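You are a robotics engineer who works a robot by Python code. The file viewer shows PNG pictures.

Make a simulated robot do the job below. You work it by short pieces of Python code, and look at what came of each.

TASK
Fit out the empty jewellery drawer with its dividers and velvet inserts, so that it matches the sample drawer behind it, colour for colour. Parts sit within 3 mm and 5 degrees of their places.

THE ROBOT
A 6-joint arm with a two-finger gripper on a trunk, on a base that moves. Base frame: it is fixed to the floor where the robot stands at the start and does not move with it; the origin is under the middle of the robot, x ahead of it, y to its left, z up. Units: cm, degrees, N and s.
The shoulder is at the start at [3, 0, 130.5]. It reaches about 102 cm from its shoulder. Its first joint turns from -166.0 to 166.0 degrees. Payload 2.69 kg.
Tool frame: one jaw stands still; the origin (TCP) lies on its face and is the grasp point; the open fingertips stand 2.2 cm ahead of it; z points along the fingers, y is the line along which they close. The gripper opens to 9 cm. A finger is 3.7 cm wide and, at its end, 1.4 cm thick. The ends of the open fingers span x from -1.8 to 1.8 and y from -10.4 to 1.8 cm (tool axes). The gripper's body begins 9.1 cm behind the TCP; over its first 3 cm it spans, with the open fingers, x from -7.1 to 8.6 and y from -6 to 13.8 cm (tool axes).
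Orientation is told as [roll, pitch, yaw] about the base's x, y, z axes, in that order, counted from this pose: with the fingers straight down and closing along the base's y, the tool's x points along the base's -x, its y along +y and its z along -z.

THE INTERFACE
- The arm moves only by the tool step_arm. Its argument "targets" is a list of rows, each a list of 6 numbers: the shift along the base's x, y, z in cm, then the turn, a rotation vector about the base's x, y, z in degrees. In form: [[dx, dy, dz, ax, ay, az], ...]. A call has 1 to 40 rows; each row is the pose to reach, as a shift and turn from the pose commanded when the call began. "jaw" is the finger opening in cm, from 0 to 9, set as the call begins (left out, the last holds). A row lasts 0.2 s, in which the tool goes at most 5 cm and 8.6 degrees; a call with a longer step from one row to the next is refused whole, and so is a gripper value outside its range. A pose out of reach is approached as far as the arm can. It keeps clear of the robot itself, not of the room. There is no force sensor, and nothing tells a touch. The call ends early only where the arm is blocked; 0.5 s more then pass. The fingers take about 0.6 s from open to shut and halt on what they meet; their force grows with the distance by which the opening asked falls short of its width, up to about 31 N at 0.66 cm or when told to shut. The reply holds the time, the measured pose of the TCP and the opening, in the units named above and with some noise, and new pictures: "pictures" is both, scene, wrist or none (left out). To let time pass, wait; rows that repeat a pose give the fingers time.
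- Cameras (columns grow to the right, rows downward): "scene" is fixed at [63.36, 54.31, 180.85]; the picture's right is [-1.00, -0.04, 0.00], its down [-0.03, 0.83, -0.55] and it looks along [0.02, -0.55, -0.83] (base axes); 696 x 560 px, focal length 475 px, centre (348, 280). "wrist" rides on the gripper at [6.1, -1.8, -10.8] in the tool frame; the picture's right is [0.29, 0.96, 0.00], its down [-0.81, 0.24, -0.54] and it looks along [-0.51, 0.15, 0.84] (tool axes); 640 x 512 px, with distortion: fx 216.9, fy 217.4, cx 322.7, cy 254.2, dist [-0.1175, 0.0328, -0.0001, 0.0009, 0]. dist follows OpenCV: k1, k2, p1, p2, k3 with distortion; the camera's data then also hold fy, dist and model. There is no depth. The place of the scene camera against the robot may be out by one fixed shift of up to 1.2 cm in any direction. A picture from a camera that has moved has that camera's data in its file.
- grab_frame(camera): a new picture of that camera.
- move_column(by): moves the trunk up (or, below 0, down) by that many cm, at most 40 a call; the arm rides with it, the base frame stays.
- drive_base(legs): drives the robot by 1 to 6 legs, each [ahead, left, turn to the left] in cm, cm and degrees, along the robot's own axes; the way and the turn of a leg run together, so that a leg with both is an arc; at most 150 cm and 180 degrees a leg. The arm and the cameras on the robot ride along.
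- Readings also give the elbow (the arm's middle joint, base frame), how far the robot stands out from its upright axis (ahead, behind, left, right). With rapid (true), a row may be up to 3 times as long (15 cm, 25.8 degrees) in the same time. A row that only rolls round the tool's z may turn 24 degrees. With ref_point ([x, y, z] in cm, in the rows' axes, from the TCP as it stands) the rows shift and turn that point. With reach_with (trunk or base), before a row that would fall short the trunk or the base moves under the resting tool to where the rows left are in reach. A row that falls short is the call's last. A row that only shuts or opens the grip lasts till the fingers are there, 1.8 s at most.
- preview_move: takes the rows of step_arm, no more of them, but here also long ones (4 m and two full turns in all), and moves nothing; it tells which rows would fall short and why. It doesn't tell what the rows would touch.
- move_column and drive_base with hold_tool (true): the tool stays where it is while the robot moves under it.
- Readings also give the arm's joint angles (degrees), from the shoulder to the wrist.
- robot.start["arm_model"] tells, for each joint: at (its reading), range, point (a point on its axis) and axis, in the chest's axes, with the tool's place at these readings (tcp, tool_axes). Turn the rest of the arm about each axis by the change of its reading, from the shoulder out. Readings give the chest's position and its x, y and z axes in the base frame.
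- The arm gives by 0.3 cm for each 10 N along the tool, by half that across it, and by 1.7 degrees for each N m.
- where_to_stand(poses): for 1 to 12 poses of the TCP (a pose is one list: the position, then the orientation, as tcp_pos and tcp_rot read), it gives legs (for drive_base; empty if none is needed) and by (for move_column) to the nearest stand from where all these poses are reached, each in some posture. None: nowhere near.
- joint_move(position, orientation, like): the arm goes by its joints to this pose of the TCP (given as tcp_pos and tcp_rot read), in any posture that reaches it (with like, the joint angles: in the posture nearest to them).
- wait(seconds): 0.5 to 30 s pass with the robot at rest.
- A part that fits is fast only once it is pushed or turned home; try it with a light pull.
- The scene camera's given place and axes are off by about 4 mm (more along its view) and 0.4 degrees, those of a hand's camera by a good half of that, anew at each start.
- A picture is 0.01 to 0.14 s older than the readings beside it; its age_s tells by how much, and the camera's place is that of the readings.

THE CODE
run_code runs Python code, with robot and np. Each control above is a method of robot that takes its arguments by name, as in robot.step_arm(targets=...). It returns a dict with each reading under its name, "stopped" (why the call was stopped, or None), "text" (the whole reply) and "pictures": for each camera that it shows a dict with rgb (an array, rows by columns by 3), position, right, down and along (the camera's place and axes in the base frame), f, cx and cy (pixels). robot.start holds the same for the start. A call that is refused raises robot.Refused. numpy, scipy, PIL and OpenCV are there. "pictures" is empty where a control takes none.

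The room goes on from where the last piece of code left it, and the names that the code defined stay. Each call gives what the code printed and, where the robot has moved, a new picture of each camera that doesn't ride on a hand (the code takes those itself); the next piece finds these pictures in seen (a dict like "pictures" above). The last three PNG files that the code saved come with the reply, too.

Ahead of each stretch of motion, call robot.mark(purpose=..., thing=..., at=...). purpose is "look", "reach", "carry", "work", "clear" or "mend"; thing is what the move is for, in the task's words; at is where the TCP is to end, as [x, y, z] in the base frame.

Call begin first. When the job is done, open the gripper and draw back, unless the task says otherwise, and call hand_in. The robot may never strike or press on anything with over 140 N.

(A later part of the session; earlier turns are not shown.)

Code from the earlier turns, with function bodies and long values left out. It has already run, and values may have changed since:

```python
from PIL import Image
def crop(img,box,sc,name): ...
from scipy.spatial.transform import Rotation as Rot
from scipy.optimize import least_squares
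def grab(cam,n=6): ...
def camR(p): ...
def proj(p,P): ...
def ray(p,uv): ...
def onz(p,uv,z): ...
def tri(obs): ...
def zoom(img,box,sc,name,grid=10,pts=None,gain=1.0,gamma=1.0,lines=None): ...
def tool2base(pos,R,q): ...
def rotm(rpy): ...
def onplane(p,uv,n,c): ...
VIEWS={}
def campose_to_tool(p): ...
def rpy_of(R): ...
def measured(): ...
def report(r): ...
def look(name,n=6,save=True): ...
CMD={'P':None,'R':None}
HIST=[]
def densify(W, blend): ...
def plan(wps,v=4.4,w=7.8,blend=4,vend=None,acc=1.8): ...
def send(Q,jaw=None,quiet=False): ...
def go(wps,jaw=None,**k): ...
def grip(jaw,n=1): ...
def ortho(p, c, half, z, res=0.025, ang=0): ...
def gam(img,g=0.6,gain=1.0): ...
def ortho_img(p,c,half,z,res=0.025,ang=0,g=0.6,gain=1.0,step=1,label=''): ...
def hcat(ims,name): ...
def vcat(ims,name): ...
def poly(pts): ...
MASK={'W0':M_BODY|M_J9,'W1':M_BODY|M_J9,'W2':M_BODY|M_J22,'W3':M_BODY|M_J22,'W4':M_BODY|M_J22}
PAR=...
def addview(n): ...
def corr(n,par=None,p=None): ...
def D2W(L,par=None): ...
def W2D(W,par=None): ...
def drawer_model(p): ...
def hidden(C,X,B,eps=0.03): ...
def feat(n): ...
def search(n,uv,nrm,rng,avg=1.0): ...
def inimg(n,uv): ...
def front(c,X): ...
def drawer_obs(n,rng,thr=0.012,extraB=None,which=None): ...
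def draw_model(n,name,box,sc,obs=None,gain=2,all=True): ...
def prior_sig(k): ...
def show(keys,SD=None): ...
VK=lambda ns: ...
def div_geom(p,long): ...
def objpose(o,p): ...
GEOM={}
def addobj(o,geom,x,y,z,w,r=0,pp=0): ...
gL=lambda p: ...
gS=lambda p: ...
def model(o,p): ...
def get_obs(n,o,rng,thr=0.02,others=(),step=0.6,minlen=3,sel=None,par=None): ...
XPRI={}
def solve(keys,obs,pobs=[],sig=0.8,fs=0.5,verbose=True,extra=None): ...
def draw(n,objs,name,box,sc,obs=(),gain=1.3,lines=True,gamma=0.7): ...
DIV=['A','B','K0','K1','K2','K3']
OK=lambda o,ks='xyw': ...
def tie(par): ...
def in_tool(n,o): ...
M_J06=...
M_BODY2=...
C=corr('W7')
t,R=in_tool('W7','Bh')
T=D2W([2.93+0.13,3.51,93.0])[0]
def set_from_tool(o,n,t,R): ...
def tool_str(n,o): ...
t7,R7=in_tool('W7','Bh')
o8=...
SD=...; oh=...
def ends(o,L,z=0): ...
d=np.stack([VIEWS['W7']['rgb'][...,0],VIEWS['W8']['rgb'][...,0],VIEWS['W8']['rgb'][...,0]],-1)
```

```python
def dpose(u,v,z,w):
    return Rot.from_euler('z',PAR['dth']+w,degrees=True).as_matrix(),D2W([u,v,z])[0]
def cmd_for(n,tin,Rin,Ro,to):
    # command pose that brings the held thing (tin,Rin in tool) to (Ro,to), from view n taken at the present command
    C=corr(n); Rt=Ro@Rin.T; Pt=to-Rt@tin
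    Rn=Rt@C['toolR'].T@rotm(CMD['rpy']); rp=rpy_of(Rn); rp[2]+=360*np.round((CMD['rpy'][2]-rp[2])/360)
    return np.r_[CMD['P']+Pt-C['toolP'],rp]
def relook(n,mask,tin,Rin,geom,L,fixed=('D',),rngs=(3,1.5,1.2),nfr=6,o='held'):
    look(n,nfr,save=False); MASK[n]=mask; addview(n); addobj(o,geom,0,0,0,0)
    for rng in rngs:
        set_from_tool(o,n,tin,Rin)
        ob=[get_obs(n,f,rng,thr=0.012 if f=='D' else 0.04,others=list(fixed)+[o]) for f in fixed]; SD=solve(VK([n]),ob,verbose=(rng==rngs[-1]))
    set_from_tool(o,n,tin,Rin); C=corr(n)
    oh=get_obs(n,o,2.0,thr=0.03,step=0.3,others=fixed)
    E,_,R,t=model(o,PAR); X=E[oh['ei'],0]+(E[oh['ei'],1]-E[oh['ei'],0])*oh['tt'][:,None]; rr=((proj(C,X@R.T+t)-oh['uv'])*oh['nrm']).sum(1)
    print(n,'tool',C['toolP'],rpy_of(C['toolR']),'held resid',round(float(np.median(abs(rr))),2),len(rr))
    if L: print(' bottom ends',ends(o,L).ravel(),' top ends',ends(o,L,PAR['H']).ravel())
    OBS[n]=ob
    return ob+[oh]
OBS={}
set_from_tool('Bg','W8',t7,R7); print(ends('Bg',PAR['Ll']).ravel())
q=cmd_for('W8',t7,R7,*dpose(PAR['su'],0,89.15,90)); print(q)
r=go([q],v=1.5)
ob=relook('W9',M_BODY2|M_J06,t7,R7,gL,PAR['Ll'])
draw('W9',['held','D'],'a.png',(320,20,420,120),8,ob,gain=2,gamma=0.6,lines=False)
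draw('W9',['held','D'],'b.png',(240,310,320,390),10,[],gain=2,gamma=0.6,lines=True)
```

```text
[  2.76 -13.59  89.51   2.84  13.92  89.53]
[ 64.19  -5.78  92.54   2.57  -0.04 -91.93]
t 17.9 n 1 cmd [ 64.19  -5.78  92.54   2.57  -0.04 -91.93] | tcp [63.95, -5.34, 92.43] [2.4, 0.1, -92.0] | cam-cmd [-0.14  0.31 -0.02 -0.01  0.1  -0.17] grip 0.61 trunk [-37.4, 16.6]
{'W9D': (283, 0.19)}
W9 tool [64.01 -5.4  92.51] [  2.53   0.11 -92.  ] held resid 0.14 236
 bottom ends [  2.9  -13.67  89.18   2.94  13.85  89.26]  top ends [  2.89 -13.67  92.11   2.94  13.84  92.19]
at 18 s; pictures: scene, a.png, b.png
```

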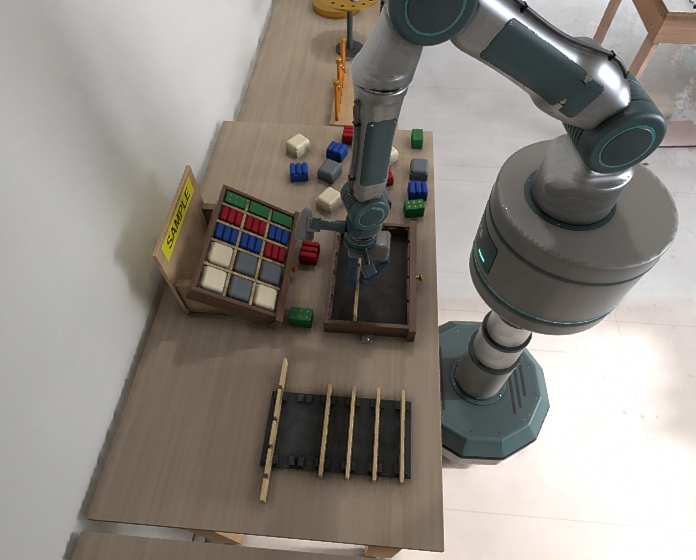

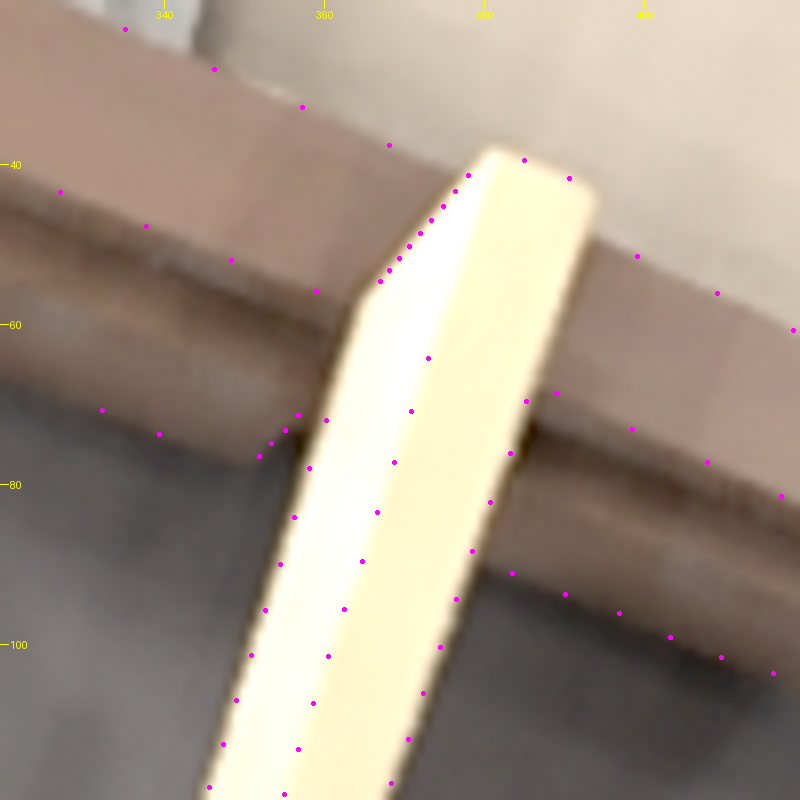

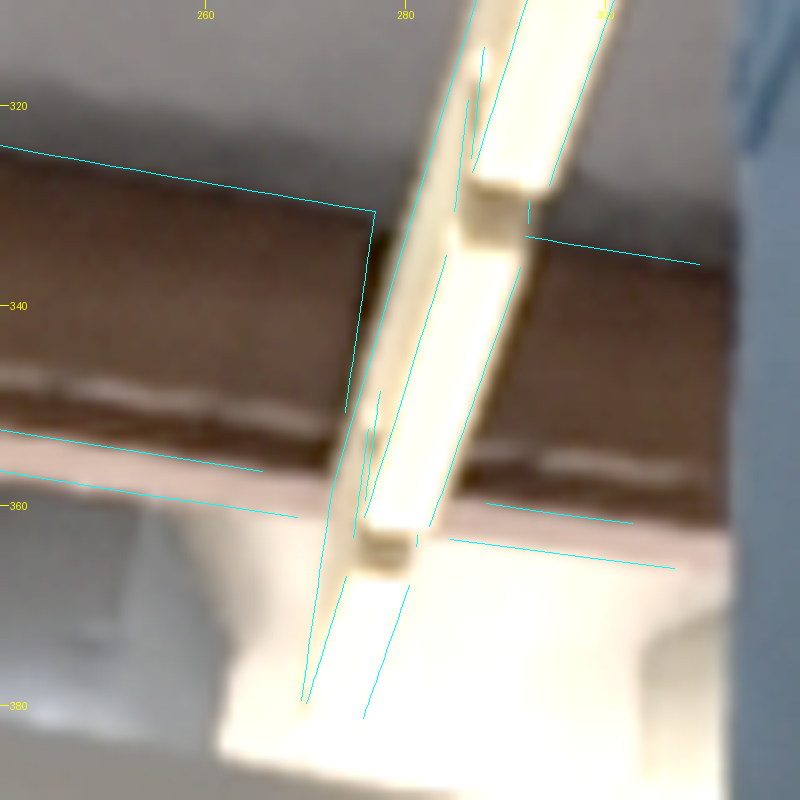

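```python
q1=cmd_for('W9',t7,R7,*dpose(PAR['su'],-0.02,89.1,90)); q2=q1.copy(); q2[2]-=1.1
r=send(np.array([q1,(q1+q2)/2,q2]))
ob=relook('W10',M_BODY2|M_J06,t7,R7,gL,PAR['Ll'])
def ends_img(n,name,objs=('held','D')):
    zoom(VIEWS[n]['rgb'],(320,10,420,110),6,'_1.png',gamma=0.6,gain=1.5); zoom(VIEWS[n]['rgb'],(240,310,320,390),7,'_2.png',gamma=0.6,gain=1.5)
    a,b=Image.open('_1.png').copy(),Image.open('_2.png').copy(); import os; os.remove('_1.png'); os.remove('_2.png'); hcat([a,b],name)
ends_img('W10','a.png')
```

```text
t 18.8 n 3 cmd [ 64.2   -5.88  91.31   2.48  -0.2  -91.83] | tcp [64.24, -5.49, 91.83] [2.1, -0.1, -92.2] | cam-cmd [ 0.01  0.27  0.56 -0.17  0.   -0.36] grip 0.61 trunk [-37.4, 16.6]
{'W10D': (281, 0.18)}
W10 tool [64.13 -5.55 91.91] [  2.26  -0.14 -92.17] held resid 0.42 234
 bottom ends [  2.95 -13.82  88.65   3.08  13.7   88.61]  top ends [  2.96 -13.81  91.58   3.09  13.7   91.54]
at 19 s; pictures: scene, a.png
```

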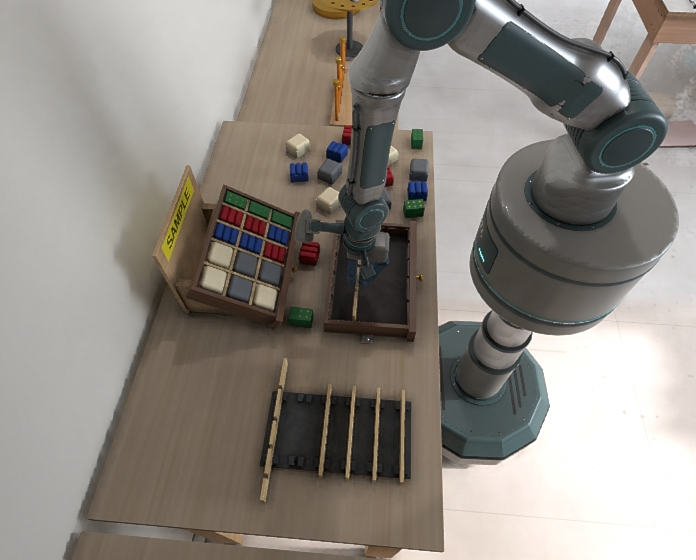

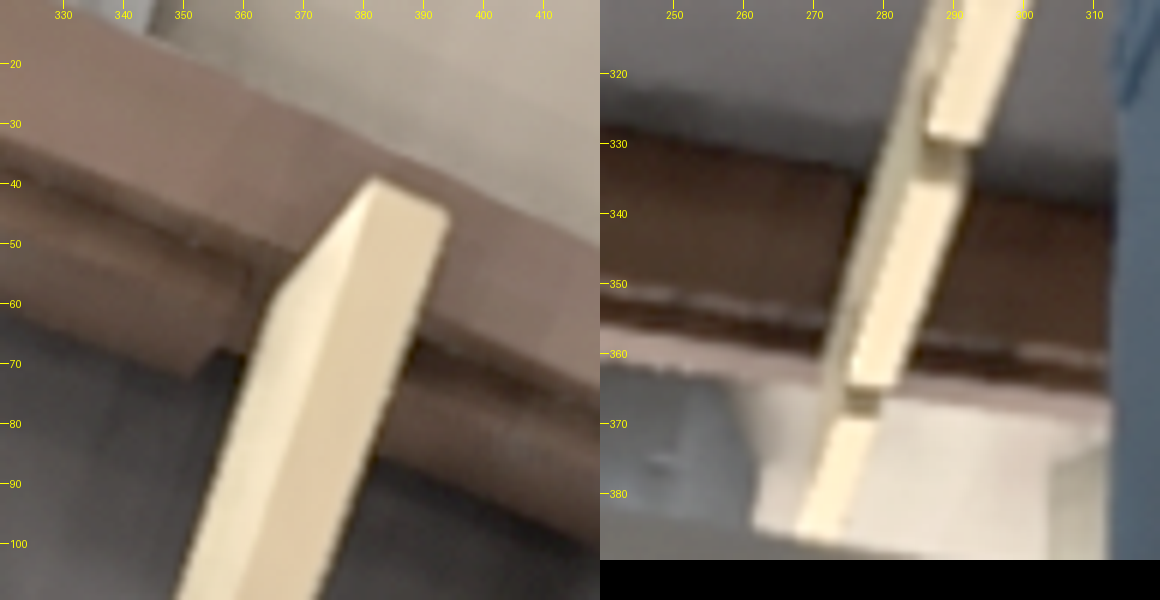

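```python
robot.mark(purpose='mend',thing='long divider',at=[64.0,-5.5,92.3])
q=np.r_[CMD['P'],CMD['rpy']]; q[2]=92.35
r=send(np.array([q]))
ob=relook('W11',M_BODY2|M_J06,t7,R7,gL,PAR['Ll'])
zoom(VIEWS['W8']['rgb'],(150,105,200,150),12,'_1.png',gamma=0.6,gain=3); zoom(VIEWS['W8']['rgb'],(245,15,295,60),12,'_2.png',gamma=0.6,gain=3)
hcat([Image.open('_1.png'),Image.open('_2.png')],'a.png')
import os; os.remove('_1.png'); os.remove('_2.png')
ends_img('W11','b.png')
```

```text
t 19.4 n 1 cmd [ 64.2   -5.88  92.35   2.48  -0.2  -91.83] | tcp [63.94, -5.57, 92.31] [2.2, 0.0, -91.6] | cam-cmd [-0.31  0.22 -0.04 -0.23  0.1   0.16] grip 0.61 trunk [-37.4, 16.6]
{'W11D': (284, 0.19)}
W11 tool [63.89 -5.66 92.33] [  2.24  -0.06 -91.61] held resid 0.32 231
 bottom ends [  2.89 -13.94  89.05   2.75  13.58  89.04]  top ends [  2.9  -13.94  91.98   2.76  13.58  91.97]
at 19 s; pictures: scene, a.png, b.png
```

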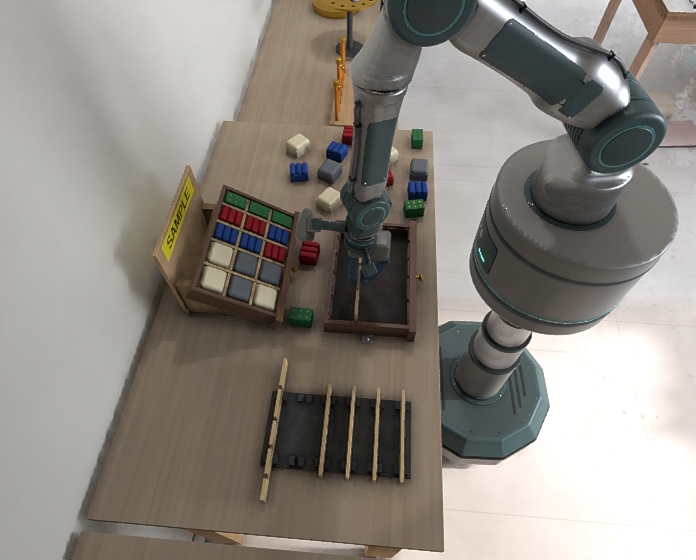

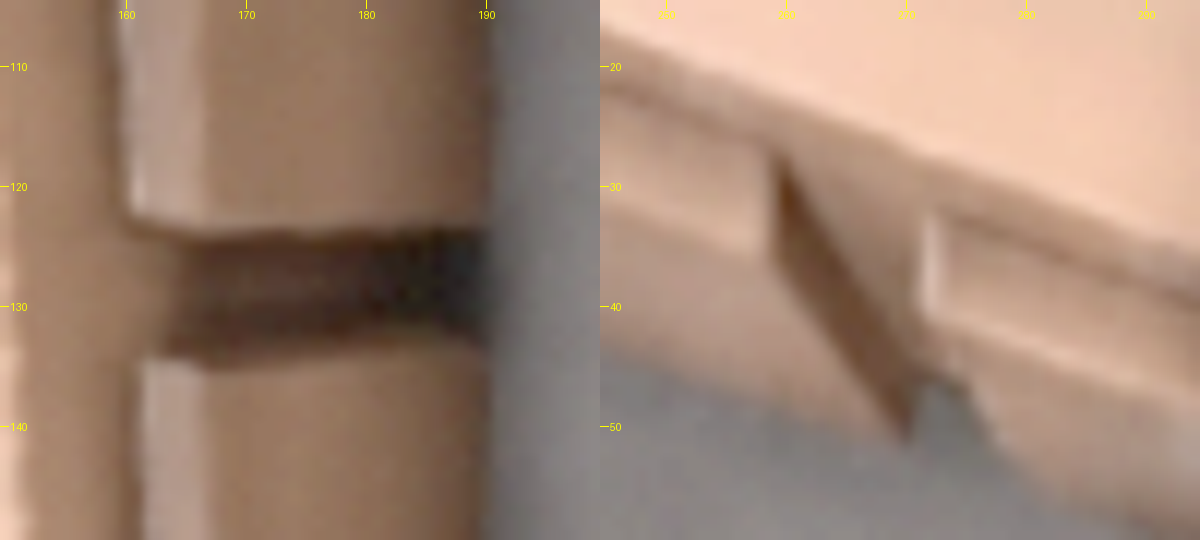

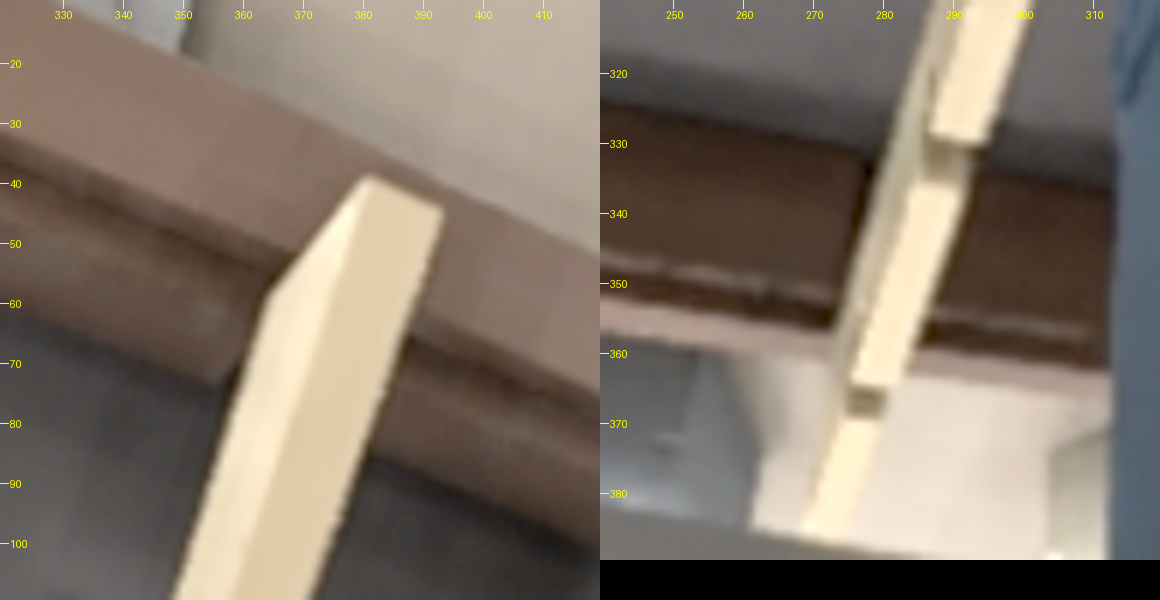

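```python
AM=robot.start['arm_model']; JI=[0,1,3,4,5,6]
CH=np.array([20.15,-11.85,130.45])
def fk(q):
    R=np.eye(3); t=np.zeros(3)
    for i in range(7):
        if i==2: continue
        ax=np.array(AM['axis'][i]); ax=ax/np.linalg.norm(ax); pt=np.array(AM['point'][i])
        Ri=Rot.from_rotvec(ax*np.radians(q[i]-AM['at'][i])).as_matrix(); ti=pt-Ri@pt
        t=R@ti+t; R=R@Ri
    TA=np.array(AM['tool_axes']).T; U,_,Vt=np.linalg.svd(TA)
    Rc=np.array([[1,0,-0.0017],[0,1,0.0022],[0.0017,-0.0022,1]]).T
    return CH+Rc@(R@np.array(AM['tcp'])+t),Rc@R@U@Vt
def ik(P,R,q0):
    def f(x):
        q=np.zeros(7); q[JI]=x; p,r=fk(q); return np.r_[p-P,Rot.from_matrix(r@R.T).as_rotvec(degrees=True)]
    s=least_squares(f,np.array(q0,float)[JI]); q=np.zeros(7); q[JI]=s.x; return q
names=['W2','W3','W4','W5','W6','W7','W8','W9','W10','W11']
prev=None
for n,h in zip(names,HIST):
    C=corr(n); qc=ik(h['cmd'][:3],rotm(h['cmd'][3:]),h['j']); qa=ik(C['toolP'],C['toolR'],h['j'])
    print(n,'err',np.r_[C['toolP'],rpy_of(C['toolR'])]-h['cmd'],'\n    qcmd',qc[JI],'dq',(qc-prev)[JI] if prev is not None else '','\n    qact-qcmd',(qa-qc)[JI],' qread-qcmd',(np.array(h['j'])-qc)[JI]); prev=qc
```

```text
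W2 err [ 0.06  0.02  0.18 -0.17  0.01  0.05] 
    qcmd [ 13.14  32.61 135.09  -0.    12.28  11.86] dq  
    qact-qcmd [-0.16 -0.25 -0.09 -0.75  0.38  0.84]  qread-qcmd [-0.54 -0.71  0.81 -1.3   0.02  1.64]
W3 err [-0.22  0.26  0.16  0.03 -0.23  0.  ] 
    qcmd [ -6.53  43.48 127.86  -0.02   8.65  66.54] dq [-19.67  10.87  -7.23  -0.02  -3.63  54.68] 
    qact-qcmd [-0.52 -0.33  0.45 -1.34 -0.24  1.85]  qread-qcmd [-0.87 -0.78  1.14 -0.68 -0.45  1.36]
W4 err [-0.39  0.15  0.16  0.23  0.05 -0.03] 
    qcmd [-20.84  48.53 116.31  -0.01  15.15 108.85] dq [-14.31   5.05 -11.55   0.01   6.5   42.31] 
    qact-qcmd [-0.37 -0.43  0.8  -0.13 -0.61  0.52]  qread-qcmd [-0.66 -0.93  1.49  0.51 -0.95  0.15]
W5 err [-0.    0.17  0.23 -0.05  0.03  0.16] 
    qcmd [-39.38  69.79  67.47  -0.    42.74 131.08] dq [-18.54  21.26 -48.85   0.01  27.59  22.23] 
    qact-qcmd [-0.09 -0.11 -0.2   0.08  0.33 -0.13]  qread-qcmd [-0.32 -0.99  1.23  0.3  -0.34 -0.08]
W6 err [-0.07 -0.07  0.1  -0.09  0.04  0.17] 
    qcmd [-39.53  73.34  66.89  -0.    39.77 131.73] dq [-0.15  3.55 -0.58 -0.   -2.97  0.65] 
    qact-qcmd [ 0.04 -0.22  0.33  0.14 -0.07 -0.32]  qread-qcmd [-0.17 -1.04  1.71  0.4  -0.77 -0.33]
W7 err [-0.07  0.02  0.12 -0.12 -0.04  0.18] 
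    qcmd [-39.53  73.34  66.89  -0.    39.77 131.73] dq [-0. -0.  0.  0. -0.  0.] 
    qact-qcmd [-0.04 -0.13  0.07  0.08  0.18 -0.2 ]  qread-qcmd [-0.27 -0.94  1.41  0.4  -0.47 -0.23]
W8 err [-0.18  0.29 -0.1  -0.13  0.    0.04] 
    qcmd [ -8.22  50.13 123.54  -0.03   6.32 100.34] dq [ 31.31 -23.22  56.66  -0.02 -33.44 -31.38] 
    qact-qcmd [-0.42  0.12  0.08  0.23 -0.08  0.15]  qread-qcmd [-0.68 -0.23  0.76  1.53 -0.42 -0.94]
W9 err [-0.18  0.37 -0.02 -0.04  0.15 -0.06] 
    qcmd [ -8.3   50.37 125.16 -14.58   2.   114.79] dq [ -0.08   0.25   1.62 -14.56  -4.32  14.45] 
    qact-qcmd [-0.47 -0.    0.19  2.82 -0.2  -2.29]  qread-qcmd [-0.7  -0.37  0.84  2.38 -0.6  -1.59]
W10 err [-0.07  0.33  0.6  -0.22  0.06 -0.33] 
    qcmd [ -8.23  52.23 124.36 -32.69   1.17 132.73] dq [  0.06   1.86  -0.8  -18.1   -0.83  17.94] 
    qact-qcmd [ -0.42  -0.89   0.26  15.67   0.75 -14.92]  qread-qcmd [ -0.67  -1.13   0.74  15.69   0.43 -14.73]
W11 err [-0.31  0.22 -0.02 -0.24  0.13  0.22] 
    qcmd [ -8.23  50.66 124.99 -18.17   2.03 118.21] dq [  0.    -1.57   0.63  14.52   0.86 -14.52] 
    qact-qcmd [-0.26 -0.02  0.29  4.39 -0.1  -4.34]  qread-qcmd [-0.57 -0.36  1.01  2.07 -0.53 -1.71]
at 19 s; pictures: none, as the robot has not moved
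```

```python
Sn=grab('scene',4); VIEWS['S1']=Sn; Sc=corr('S1')
zoom(Sn['rgb'],(420,120,696,400),4,'a.png',grid=20,lines=[proj(Sc,[[20.1+r*np.cos(a),-11.9+r*np.sin(a),z] for a in np.linspace(0,2*np.pi,60)]) for r,z in[(17,88),(17,108)]]+[proj(Sc,[[44.9,y,84.6] for y in(-30,10)])])
print(onz(Sc,[(435,230),(437.5,320)],84.6))
CH0=CH.copy()
for dz in(0,-18,-26):
    CH=CH0+[0,0,dz]; out=[]
    for P in [(55,-10,89),(55,-10,97),(58,-5.5,89),(64,-5.5,89),(49.8,-31,89),(82.5,-54.7,89),(79,23,88)]:
        q=ik(np.array(P,float),rotm([0,0,-90]),[0,30,0,110,0,35,90]); out.append(q[[1,3,5]].round(0))
    print(dz,*out)
CH=CH0
```

```text
[[ 44.51 -25.29  84.6 ]
 [ 45.46   1.34  84.6 ]]
0 [ 55. 136. -11.] [ 41. 141.  -2.] [ 55. 131.  -6.] [ 56. 121.   3.] [ 55. 134. -10.] [83. 42. 55.] [72. 70. 38.]
-18 [ 23. 143.  13.] [ 10. 142.  28.] [ 25. 138.  17.] [ 30. 128.  23.] [ 24. 142.  15.] [65. 52. 63.] [54. 77. 49.]
-26 [ 10. 142.  28.] [ -1. 137.  44.] [ 13. 136.  30.] [ 19. 126.  34.] [ 11. 140.  29.] [59. 50. 70.] [47. 76. 57.]
at 19 s; pictures: a.png
```

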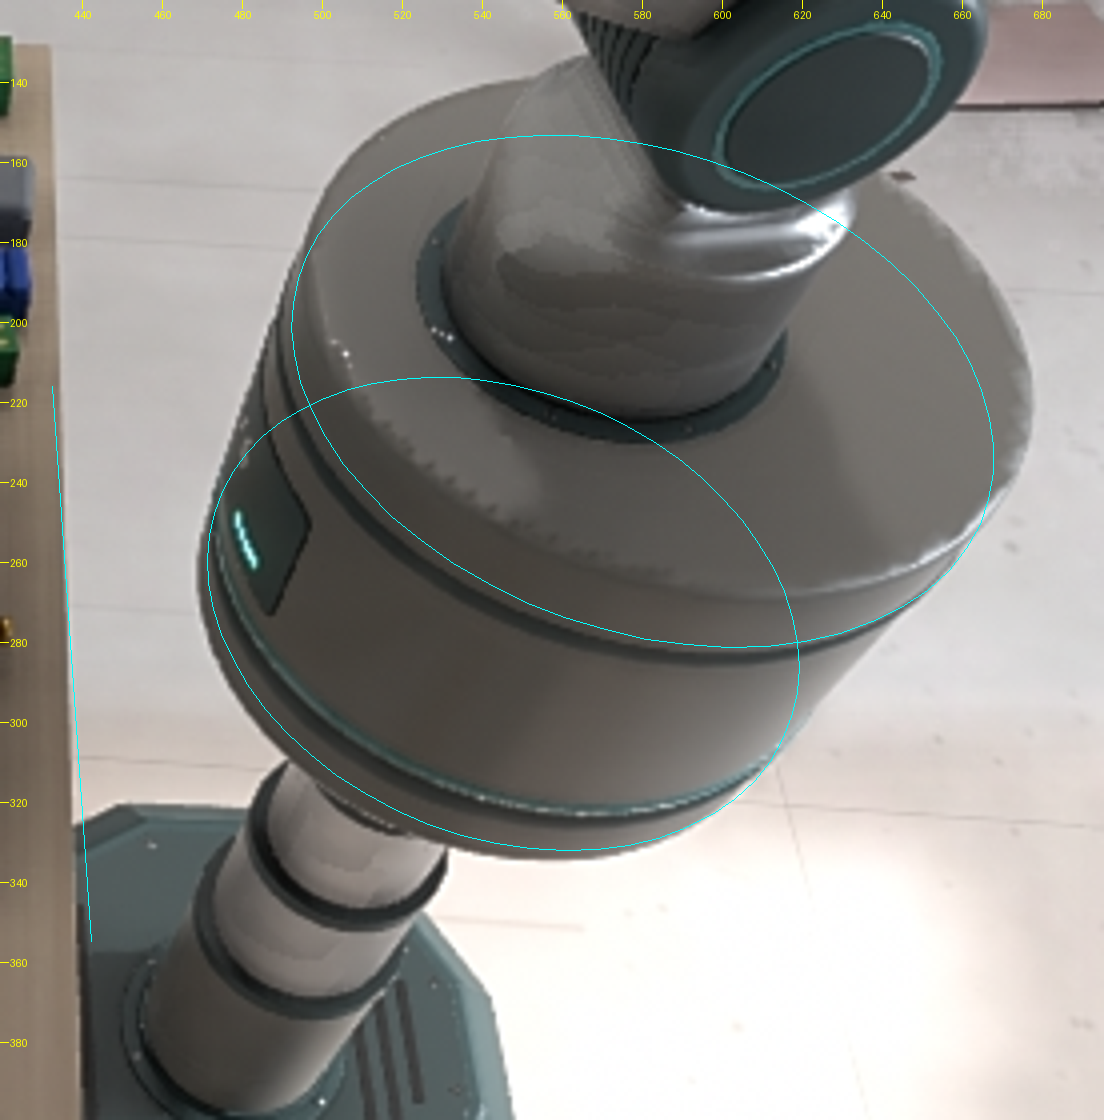

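```python
robot.mark(purpose='mend',thing='long divider',at=[64.0,-5.5,93.3])
q=np.r_[CMD['P'],CMD['rpy']]; q[2]=93.35
r=send(np.array([q]))
r=robot.move_column(by=-30,hold_tool=True); print(r['text'])
ob=relook('W12',M_BODY2|M_J06,t7,R7,gL,PAR['Ll'])
draw('W12',['held','D'],'a.png',(120,0,500,400),3,[],gain=2,gamma=0.6)
```

```text
t 20.0 n 1 cmd [ 64.2   -5.88  93.35   2.48  -0.2  -91.83] | tcp [63.96, -5.69, 93.28] [2.2, -0.1, -91.6] | cam-cmd [-0.25  0.15 -0.04 -0.15  0.    0.15] grip 0.61 trunk [-37.4, 16.6]
clock: 24.8
tcp_pos: [63.96, -5.67, 93.33]
tcp_rot: [2.2, 0.0, -91.6]
grip_width: 0.61
joint angles: [-8.8, 9.1, 0.0, 124.4, -0.6, 44.2, 100.8]
elbow: [33.42, -10.26, 139.95]
trunk travel left (down, up): [-7.4, 46.6]
robot x, y, heading: [19.79, -11.55, 0.0]
stands out: [58.5, 27.0, 27.0, 27.0]
chest position: [20.24, -11.71, 100.75]
chest axes: [[1.0, -0.0002, -0.0021], [0.0002, 1.0, -0.0003], [0.0021, 0.0003, 1.0]]
{'W12D': (290, 0.2)}
W12 tool [63.88 -5.66 93.36] [  2.31  -0.13 -91.66] held resid 0.3 230
 bottom ends [  2.87 -13.94  90.11   2.76  13.57  90.06]  top ends [  2.88 -13.94  93.04   2.76  13.58  92.99]
at 25 s; pictures: scene, a.png
```

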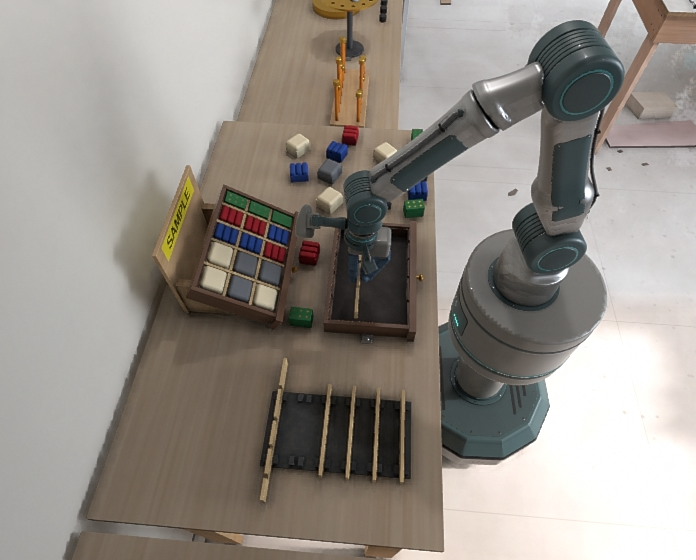

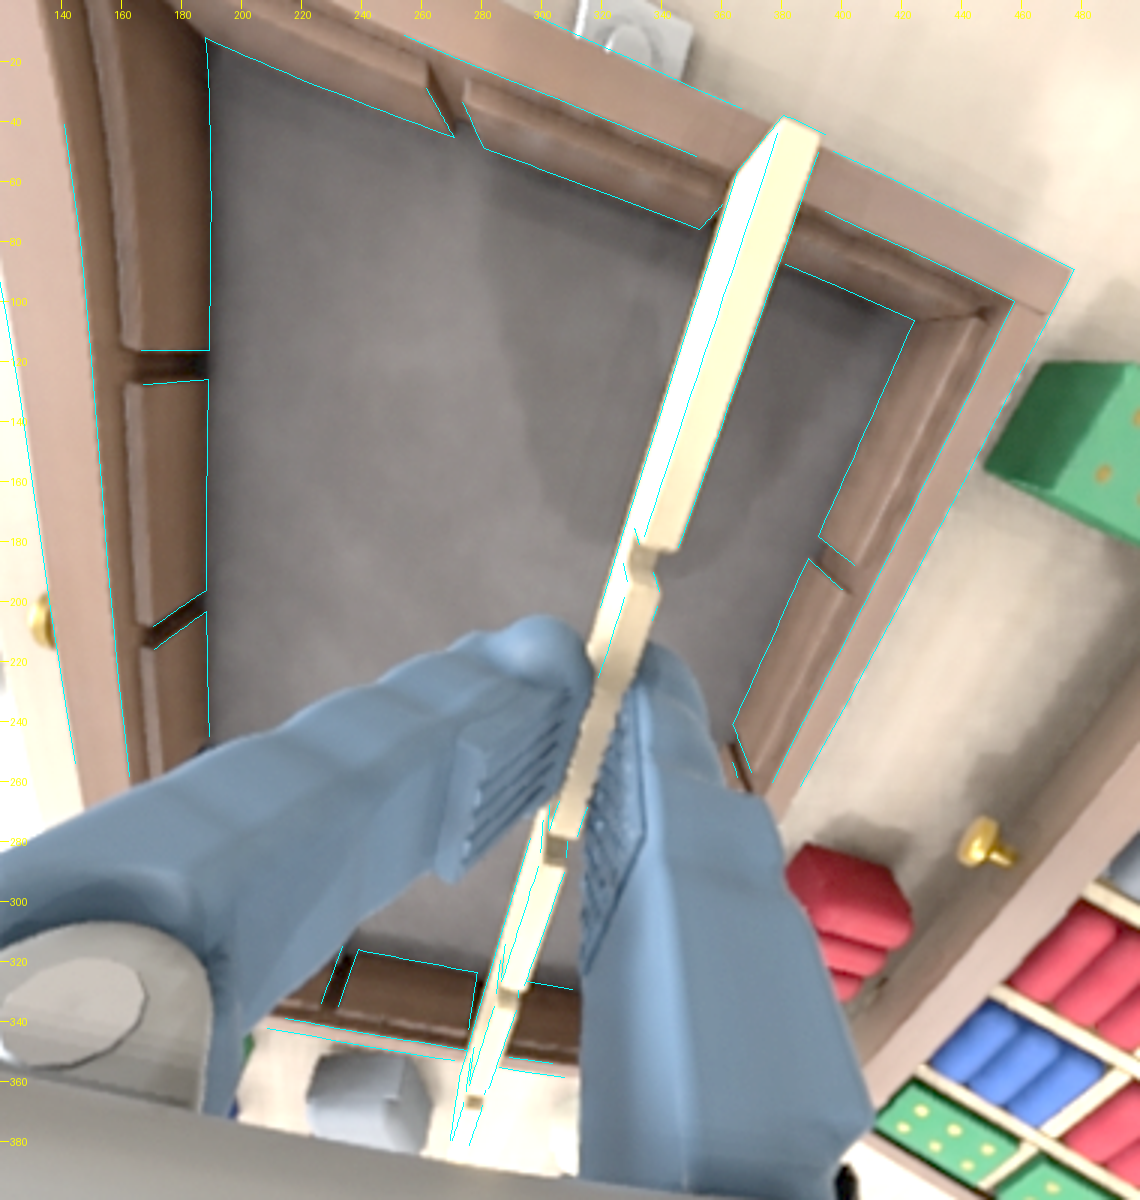

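```python
def div_geom2(p,long):
    E,B=div_geom(p,long)
    if long:
        t=p['th']/2; H=p['H']; h=p['nw']/2+p['nc']; ex=[]
        for i in range(4):
            s=p['s%d'%i]
            for x in (s-h,s+h):
                for rep in range(3): ex.append(((x,-t*0.7,H),(x,t*0.7,H)))
        L=p['Ll']/2
        for x in(-L,L):
            for rep in range(3): ex.append(((x,-t*0.7,H),(x,t*0.7,H)))
        E=np.vstack([E,np.array(ex)])
    return E,B
gL=lambda p:div_geom2(p,True); gS=lambda p:div_geom2(p,False)
for o in ['A','B','Bh','Bg','held']: GEOM[o]=gL
PAR['nc']=0.05
for rng in (1.5,1.2):
    dobs=[get_obs(n,o,rng,thr=0.04,others=DIV) for n in ['W5','W6'] for o in ['A','B']]
    SD=solve(['nc','s0','s1','s2','s3'],dobs+[get_obs(n,'D',1.2,thr=0.012,others=[]) for n in['W2','W3']]); show(list(SD),SD)
def fit_held(n,t0,R0_,geom,rngs=(2.5,1.5,1.2),ref=None,others=(),pri=None,o='held'):
    addobj(o,geom,0,0,0,0); set_from_tool(o,n,t0,R0_)
    for rng in rngs:
        oh=[get_obs(n,o,rng,thr=0.03,step=0.3,minlen=1.5,others=others)]; SD=solve(OK(o,'xyzwrp'),oh,verbose=False,extra=pri)
    print(n,tool_str(n,o),'sd',np.array(list(SD.values())))
    return in_tool(n,o)
for n in ['W7','W8','W9','W10','W11','W12']: fit_held(n,t7,R7,gL)
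```

```text
{'W5A': (81, 0.25), 'W5B': (208, 0.15), 'W6A': (74, 0.24), 'W6B': (178, 0.2), 'W2D': (465, 0.2), 'W3D': (347, 0.19)}
nc=0.073(0.01) s0=-9.694(0.01) s1=-4.432(0.01) s2=0.840(0.01) s3=7.286(0.01)
{'W5A': (79, 0.23), 'W5B': (206, 0.16), 'W6A': (66, 0.2), 'W6B': (176, 0.2), 'W2D': (467, 0.2), 'W3D': (345, 0.18)}
nc=0.074(0.01) s0=-9.697(0.01) s1=-4.432(0.01) s2=0.840(0.01) s3=7.286(0.01)
W7 in tool: [-3.53 -0.17  3.27] rot [ 2.45 -0.06  0.11] sd [0.01 0.01 0.01 0.03 0.19 0.1 ]
W8 in tool: [-3.52 -0.17  3.27] rot [ 2.77 -0.13  0.16] sd [0.01 0.01 0.01 0.03 0.18 0.11]
W9 in tool: [-3.53 -0.17  3.27] rot [ 2.74 -0.06  0.14] sd [0.01 0.01 0.01 0.03 0.18 0.11]
W10 in tool: [-3.56 -0.18  3.2 ] rot [ 2.54 -1.05  0.47] sd [0.01 0.01 0.01 0.03 0.18 0.11]
W11 in tool: [-3.56 -0.16  3.2 ] rot [ 2.39 -1.06  0.2 ] sd [0.01 0.01 0.01 0.03 0.18 0.12]
W12 in tool: [-3.56 -0.15  3.2 ] rot [ 2.34 -1.07  0.16] sd [0.01 0.01 0.01 0.03 0.18 0.11]
at 25 s; pictures: none, as the robot has not moved
```

```python
tH,RH=fit_held('W12',t7,R7,gL)
robot.mark(purpose='carry',thing='long divider',at=[64.0,-5.5,88.7])
q=cmd_for('W12',tH,RH,*dpose(PAR['su'],0,89.15,90)); q1=q.copy(); q1[2]+=0.45
r=send(np.array([q1,q]))
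ob=relook('W13',M_BODY2|M_J06,tH,RH,gL,PAR['Ll'])
ends_img('W13','a.png')
```

```text
W12 in tool: [-3.56 -0.15  3.2 ] rot [ 2.34 -1.07  0.16] sd [0.01 0.01 0.01 0.03 0.18 0.11]
t 25.7 n 2 cmd [ 64.32  -5.74  92.41   2.52   1.   -91.98] | tcp [63.93, -5.65, 92.49] [2.5, 1.1, -92.0] | cam-cmd [-0.34  0.    0.04  0.11 -0.11 -0.21] grip 0.61 trunk [-7.4, 46.6]
{'W13D': (285, 0.21)}
W13 tool [63.95 -5.65 92.43] [  2.61   0.98 -92.17] held resid 0.14 276
 bottom ends [  2.79 -13.9   89.19   2.96  13.62  89.14]  top ends [  2.77 -13.89  92.12   2.95  13.62  92.07]
at 26 s; pictures: scene, a.png
```

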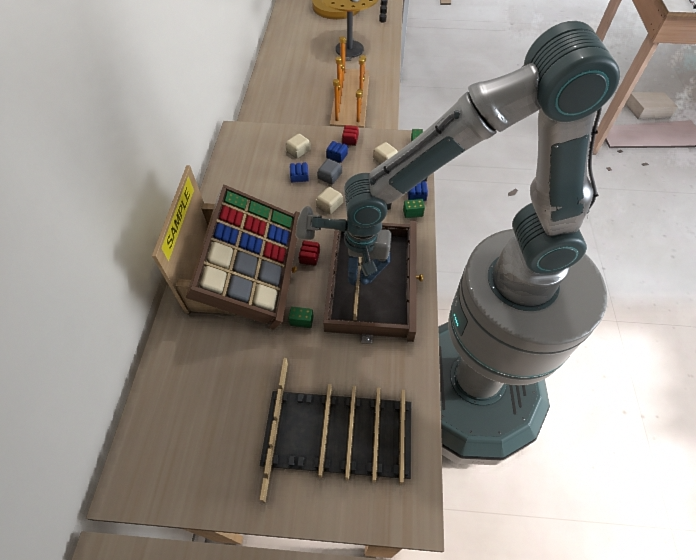

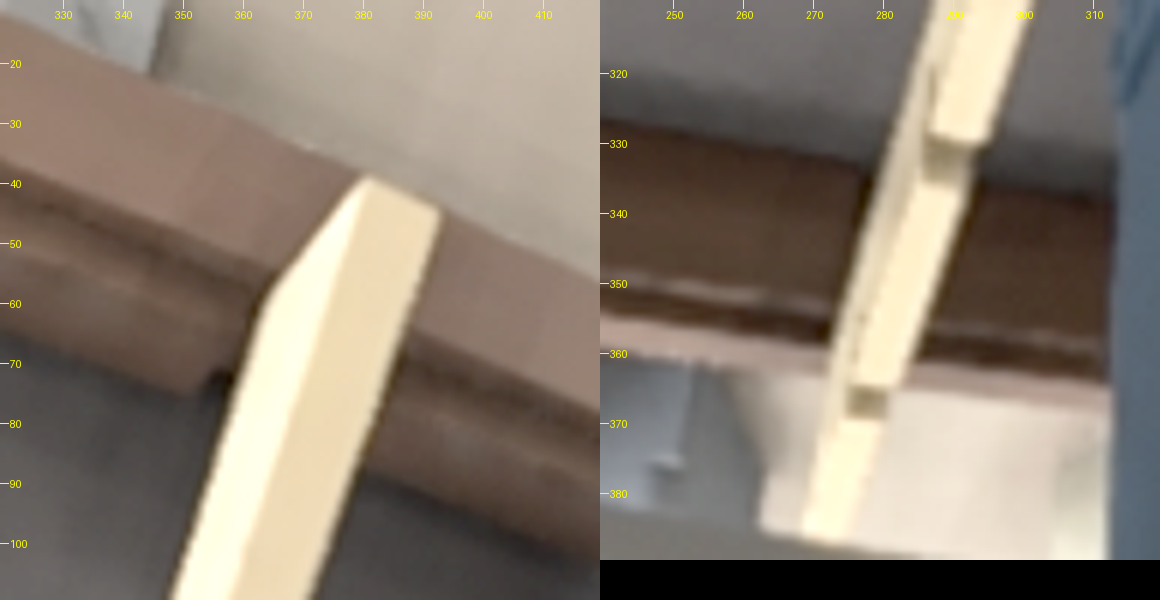

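```python
def qdiff(n):
    C=corr(n); h=HIST[-1]; qc=ik(h['cmd'][:3],rotm(h['cmd'][3:]),h['j']); qa=ik(C['toolP'],C['toolR'],h['j'])
    print('  err',np.r_[C['toolP'],rpy_of(C['toolR'])]-h['cmd'],'qcmd',qc[JI],'qa-qc',(qa-qc)[JI])
CH=CH0+[0,0,-29.8]
qdiff('W13')
q=cmd_for('W13',tH,RH,*dpose(PAR['su'],0,89.1,90))
r=send(np.array([q]))
ob=relook('W14',M_BODY2|M_J06,tH,RH,gL,PAR['Ll']); qdiff('W14')
```

```text
err [-0.36  0.08  0.02  0.09 -0.03 -0.19] qcmd [ -7.72  10.67 124.28   0.84  42.4   99.12] qa-qc [-0.22 -0.48  0.62 -0.09 -0.23  0.47]
t 26.3 n 1 cmd [ 64.37  -5.6   92.35   2.26   1.1  -91.63] | tcp [63.98, -5.48, 92.36] [2.4, 1.0, -91.6] | cam-cmd [-0.47 -0.01 -0.07  0.23 -0.16 -0.13] grip 0.61 trunk [-7.4, 46.6]
{'W14D': (291, 0.2)}
W14 tool [63.95 -5.53 92.31] [  2.48   0.99 -91.69] held resid 0.14 274
 bottom ends [  2.92 -13.77  89.06   2.86  13.74  89.02]  top ends [  2.92 -13.77  91.99   2.86  13.75  91.95]
  err [-0.42  0.07 -0.04  0.23 -0.11 -0.06] qcmd [ -7.8   10.93 124.03   1.05  42.63  98.69] qa-qc [-0.27 -0.54  0.83 -0.22 -0.51  0.49]
at 26 s; pictures: scene
```

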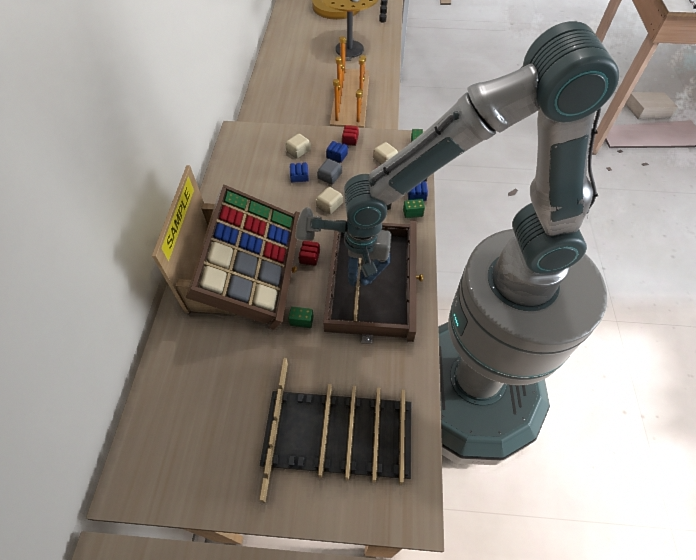

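```python
q=np.r_[CMD['P'],CMD['rpy']]; q[0]+=0.05; q[5]-=0.06; q1=q.copy(); q1[2]-=0.35; q2=q.copy(); q2[2]-=0.8
r=send(np.array([q1,q2]))
ob=relook('W15',M_BODY2|M_J06,tH,RH,gL,PAR['Ll']); qdiff('W15'); fit_held('W15',tH,RH,gL,others=['D'])
ends_img('W15','a.png')
```

```text
t 27.0 n 2 cmd [ 64.42  -5.6   91.55   2.26   1.1  -91.69] | tcp [64.18, -5.24, 91.37] [1.9, 0.4, -91.6] | cam-cmd [-0.32  0.16 -0.07 -0.21 -0.77 -0.01] grip 0.61 trunk [-7.4, 46.6]
{'W15D': (285, 0.18)}
W15 tool [64.09 -5.46 91.51] [  2.01   0.38 -91.63] held resid 0.19 274
 bottom ends [  3.05 -13.73  88.44   2.96  13.78  88.11]  top ends [  3.07 -13.7   91.37   2.98  13.82  91.04]
  err [-0.33  0.15 -0.04 -0.24 -0.71  0.06] qcmd [ -7.8   11.76 124.43   1.07  41.4   98.71] qa-qc [-0.65 -0.15  0.28 -1.03  0.23  1.34]
W15 in tool: [-3.56 -0.15  3.19] rot [ 2.43 -1.18  0.14] sd [0.01 0.01 0.01 0.03 0.18 0.11]
at 27 s; pictures: scene, a.png
```

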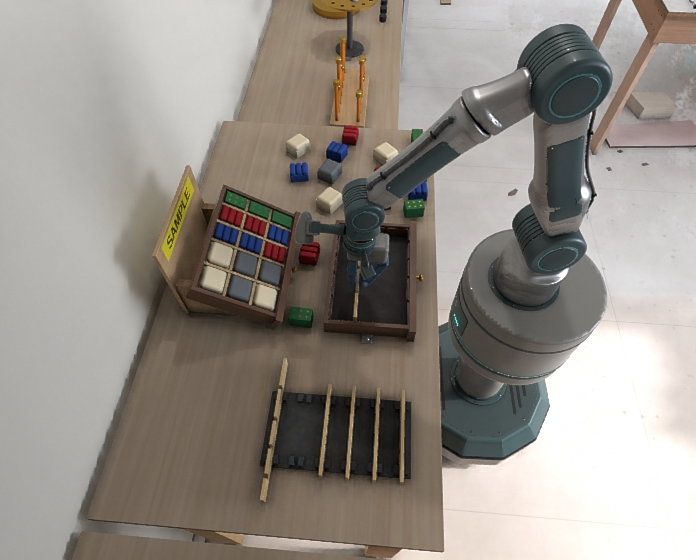

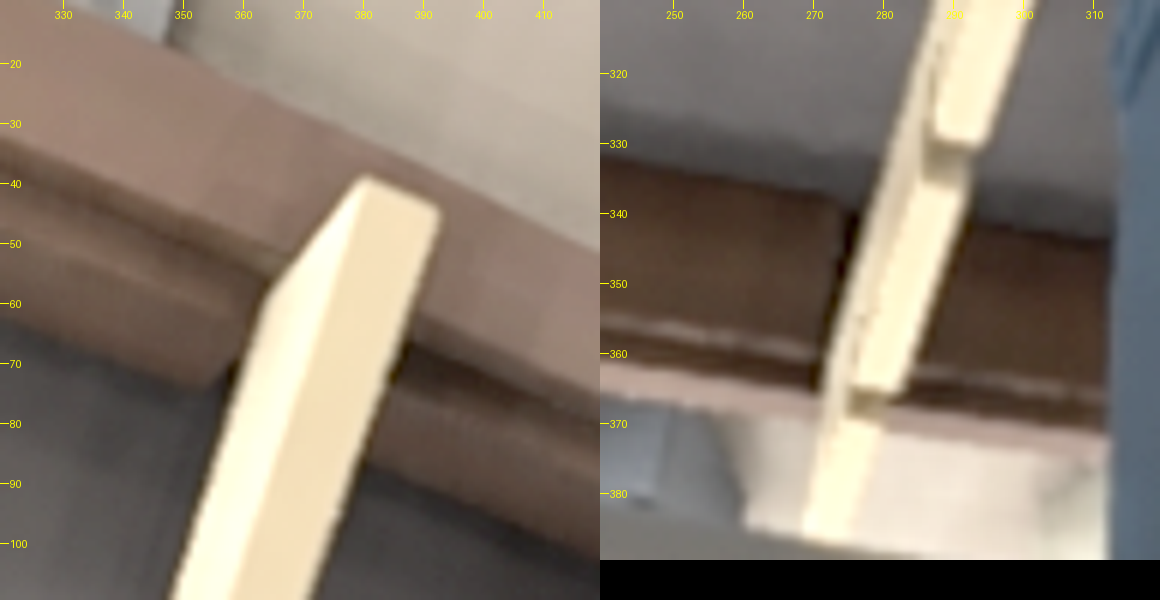

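```python
q=np.r_[CMD['P'],CMD['rpy']]; q[0]-=0.08; q[5]-=0.33
r=send(np.array([q]))
ob=relook('W16',M_BODY2|M_J06,tH,RH,gL,PAR['Ll']); qdiff('W16'); fit_held('W16',tH,RH,gL,others=['D'])
ends_img('W16','a.png')
```

```text
t 27.5 n 1 cmd [ 64.34  -5.6   91.55   2.26   1.1  -92.02] | tcp [64.13, -5.21, 91.33] [1.9, 0.4, -91.7] | cam-cmd [-0.27  0.23 -0.04 -0.12 -0.81  0.4 ] grip 0.61 trunk [-7.4, 46.6]
{'W16D': (280, 0.21)}
W16 tool [64.05 -5.43 91.48] [  2.1    0.36 -91.6 ] held resid 0.25 277
 bottom ends [  3.02 -13.7   88.42   2.92  13.81  88.08]  top ends [  3.03 -13.66  91.35   2.93  13.85  91.01]
  err [-0.29  0.18 -0.07 -0.16 -0.74  0.42] qcmd [ -7.82  11.67 124.57   1.05  41.35  99.08] qa-qc [-0.71 -0.1   0.28 -1.08  0.11  1.06]
W16 in tool: [-3.57 -0.15  3.18] rot [ 2.35 -1.38  0.12] sd [0.01 0.01 0.01 0.03 0.18 0.11]
at 27 s; pictures: scene, a.png
```

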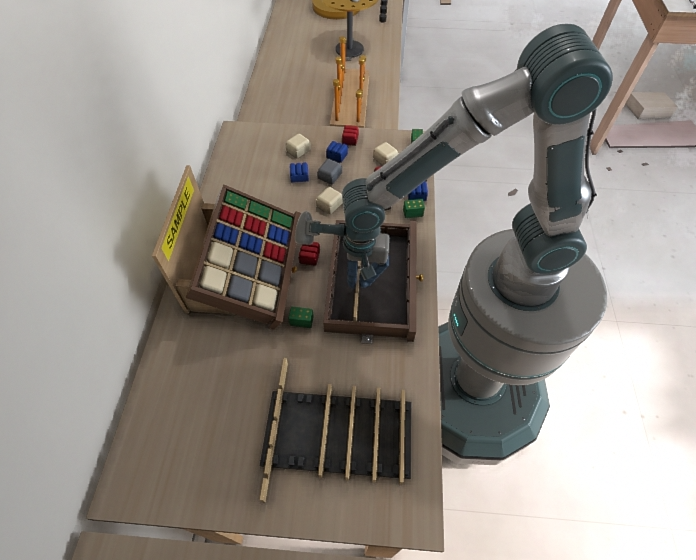

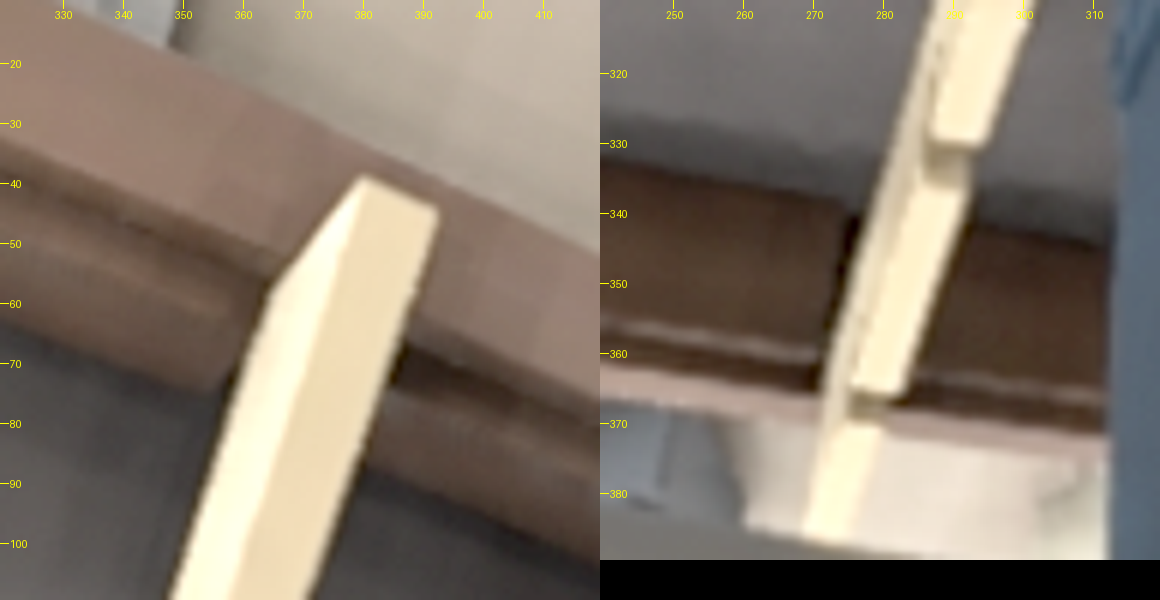

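```python
q=np.r_[CMD['P'],CMD['rpy']]; q[0]-=0.03; q[5]-=0.5
r=send(np.array([q]))
ob=relook('W17',M_BODY2|M_J06,tH,RH,gL,PAR['Ll']); qdiff('W17'); t_,R_=fit_held('W17',tH,RH,gL,others=['D']); print(ends('held',PAR['Ll']).ravel())
ends_img('W17','a.png')
```

```text
t 28.0 n 1 cmd [ 64.31  -5.6   91.55   2.26   1.1  -92.52] | tcp [64.09, -5.45, 91.28] [2.1, 1.1, -92.1] | cam-cmd [-0.28  0.1  -0.11  0.01 -0.2   0.34] grip 0.61 trunk [-7.4, 46.6]
{'W17D': (281, 0.2)}
W17 tool [63.96 -5.45 91.41] [  2.21   0.96 -92.1 ] held resid 0.43 278
 bottom ends [  2.79 -13.7   88.17   2.92  13.82  88.12]  top ends [  2.79 -13.69  91.11   2.93  13.82  91.05]
  err [-0.35  0.15 -0.14 -0.04 -0.14  0.41] qcmd [ -7.84  11.63 124.62   1.02  41.33  99.62] qa-qc [-0.35 -0.21  0.57 -0.19 -0.29  0.07]
W17 in tool: [-3.57 -0.13  3.18] rot [ 2.18 -1.39 -0.  ] sd [0.01 0.01 0.01 0.03 0.18 0.11]
[  2.84 -13.7   88.27   2.91  13.81  88.07]
at 28 s; pictures: scene, a.png
```

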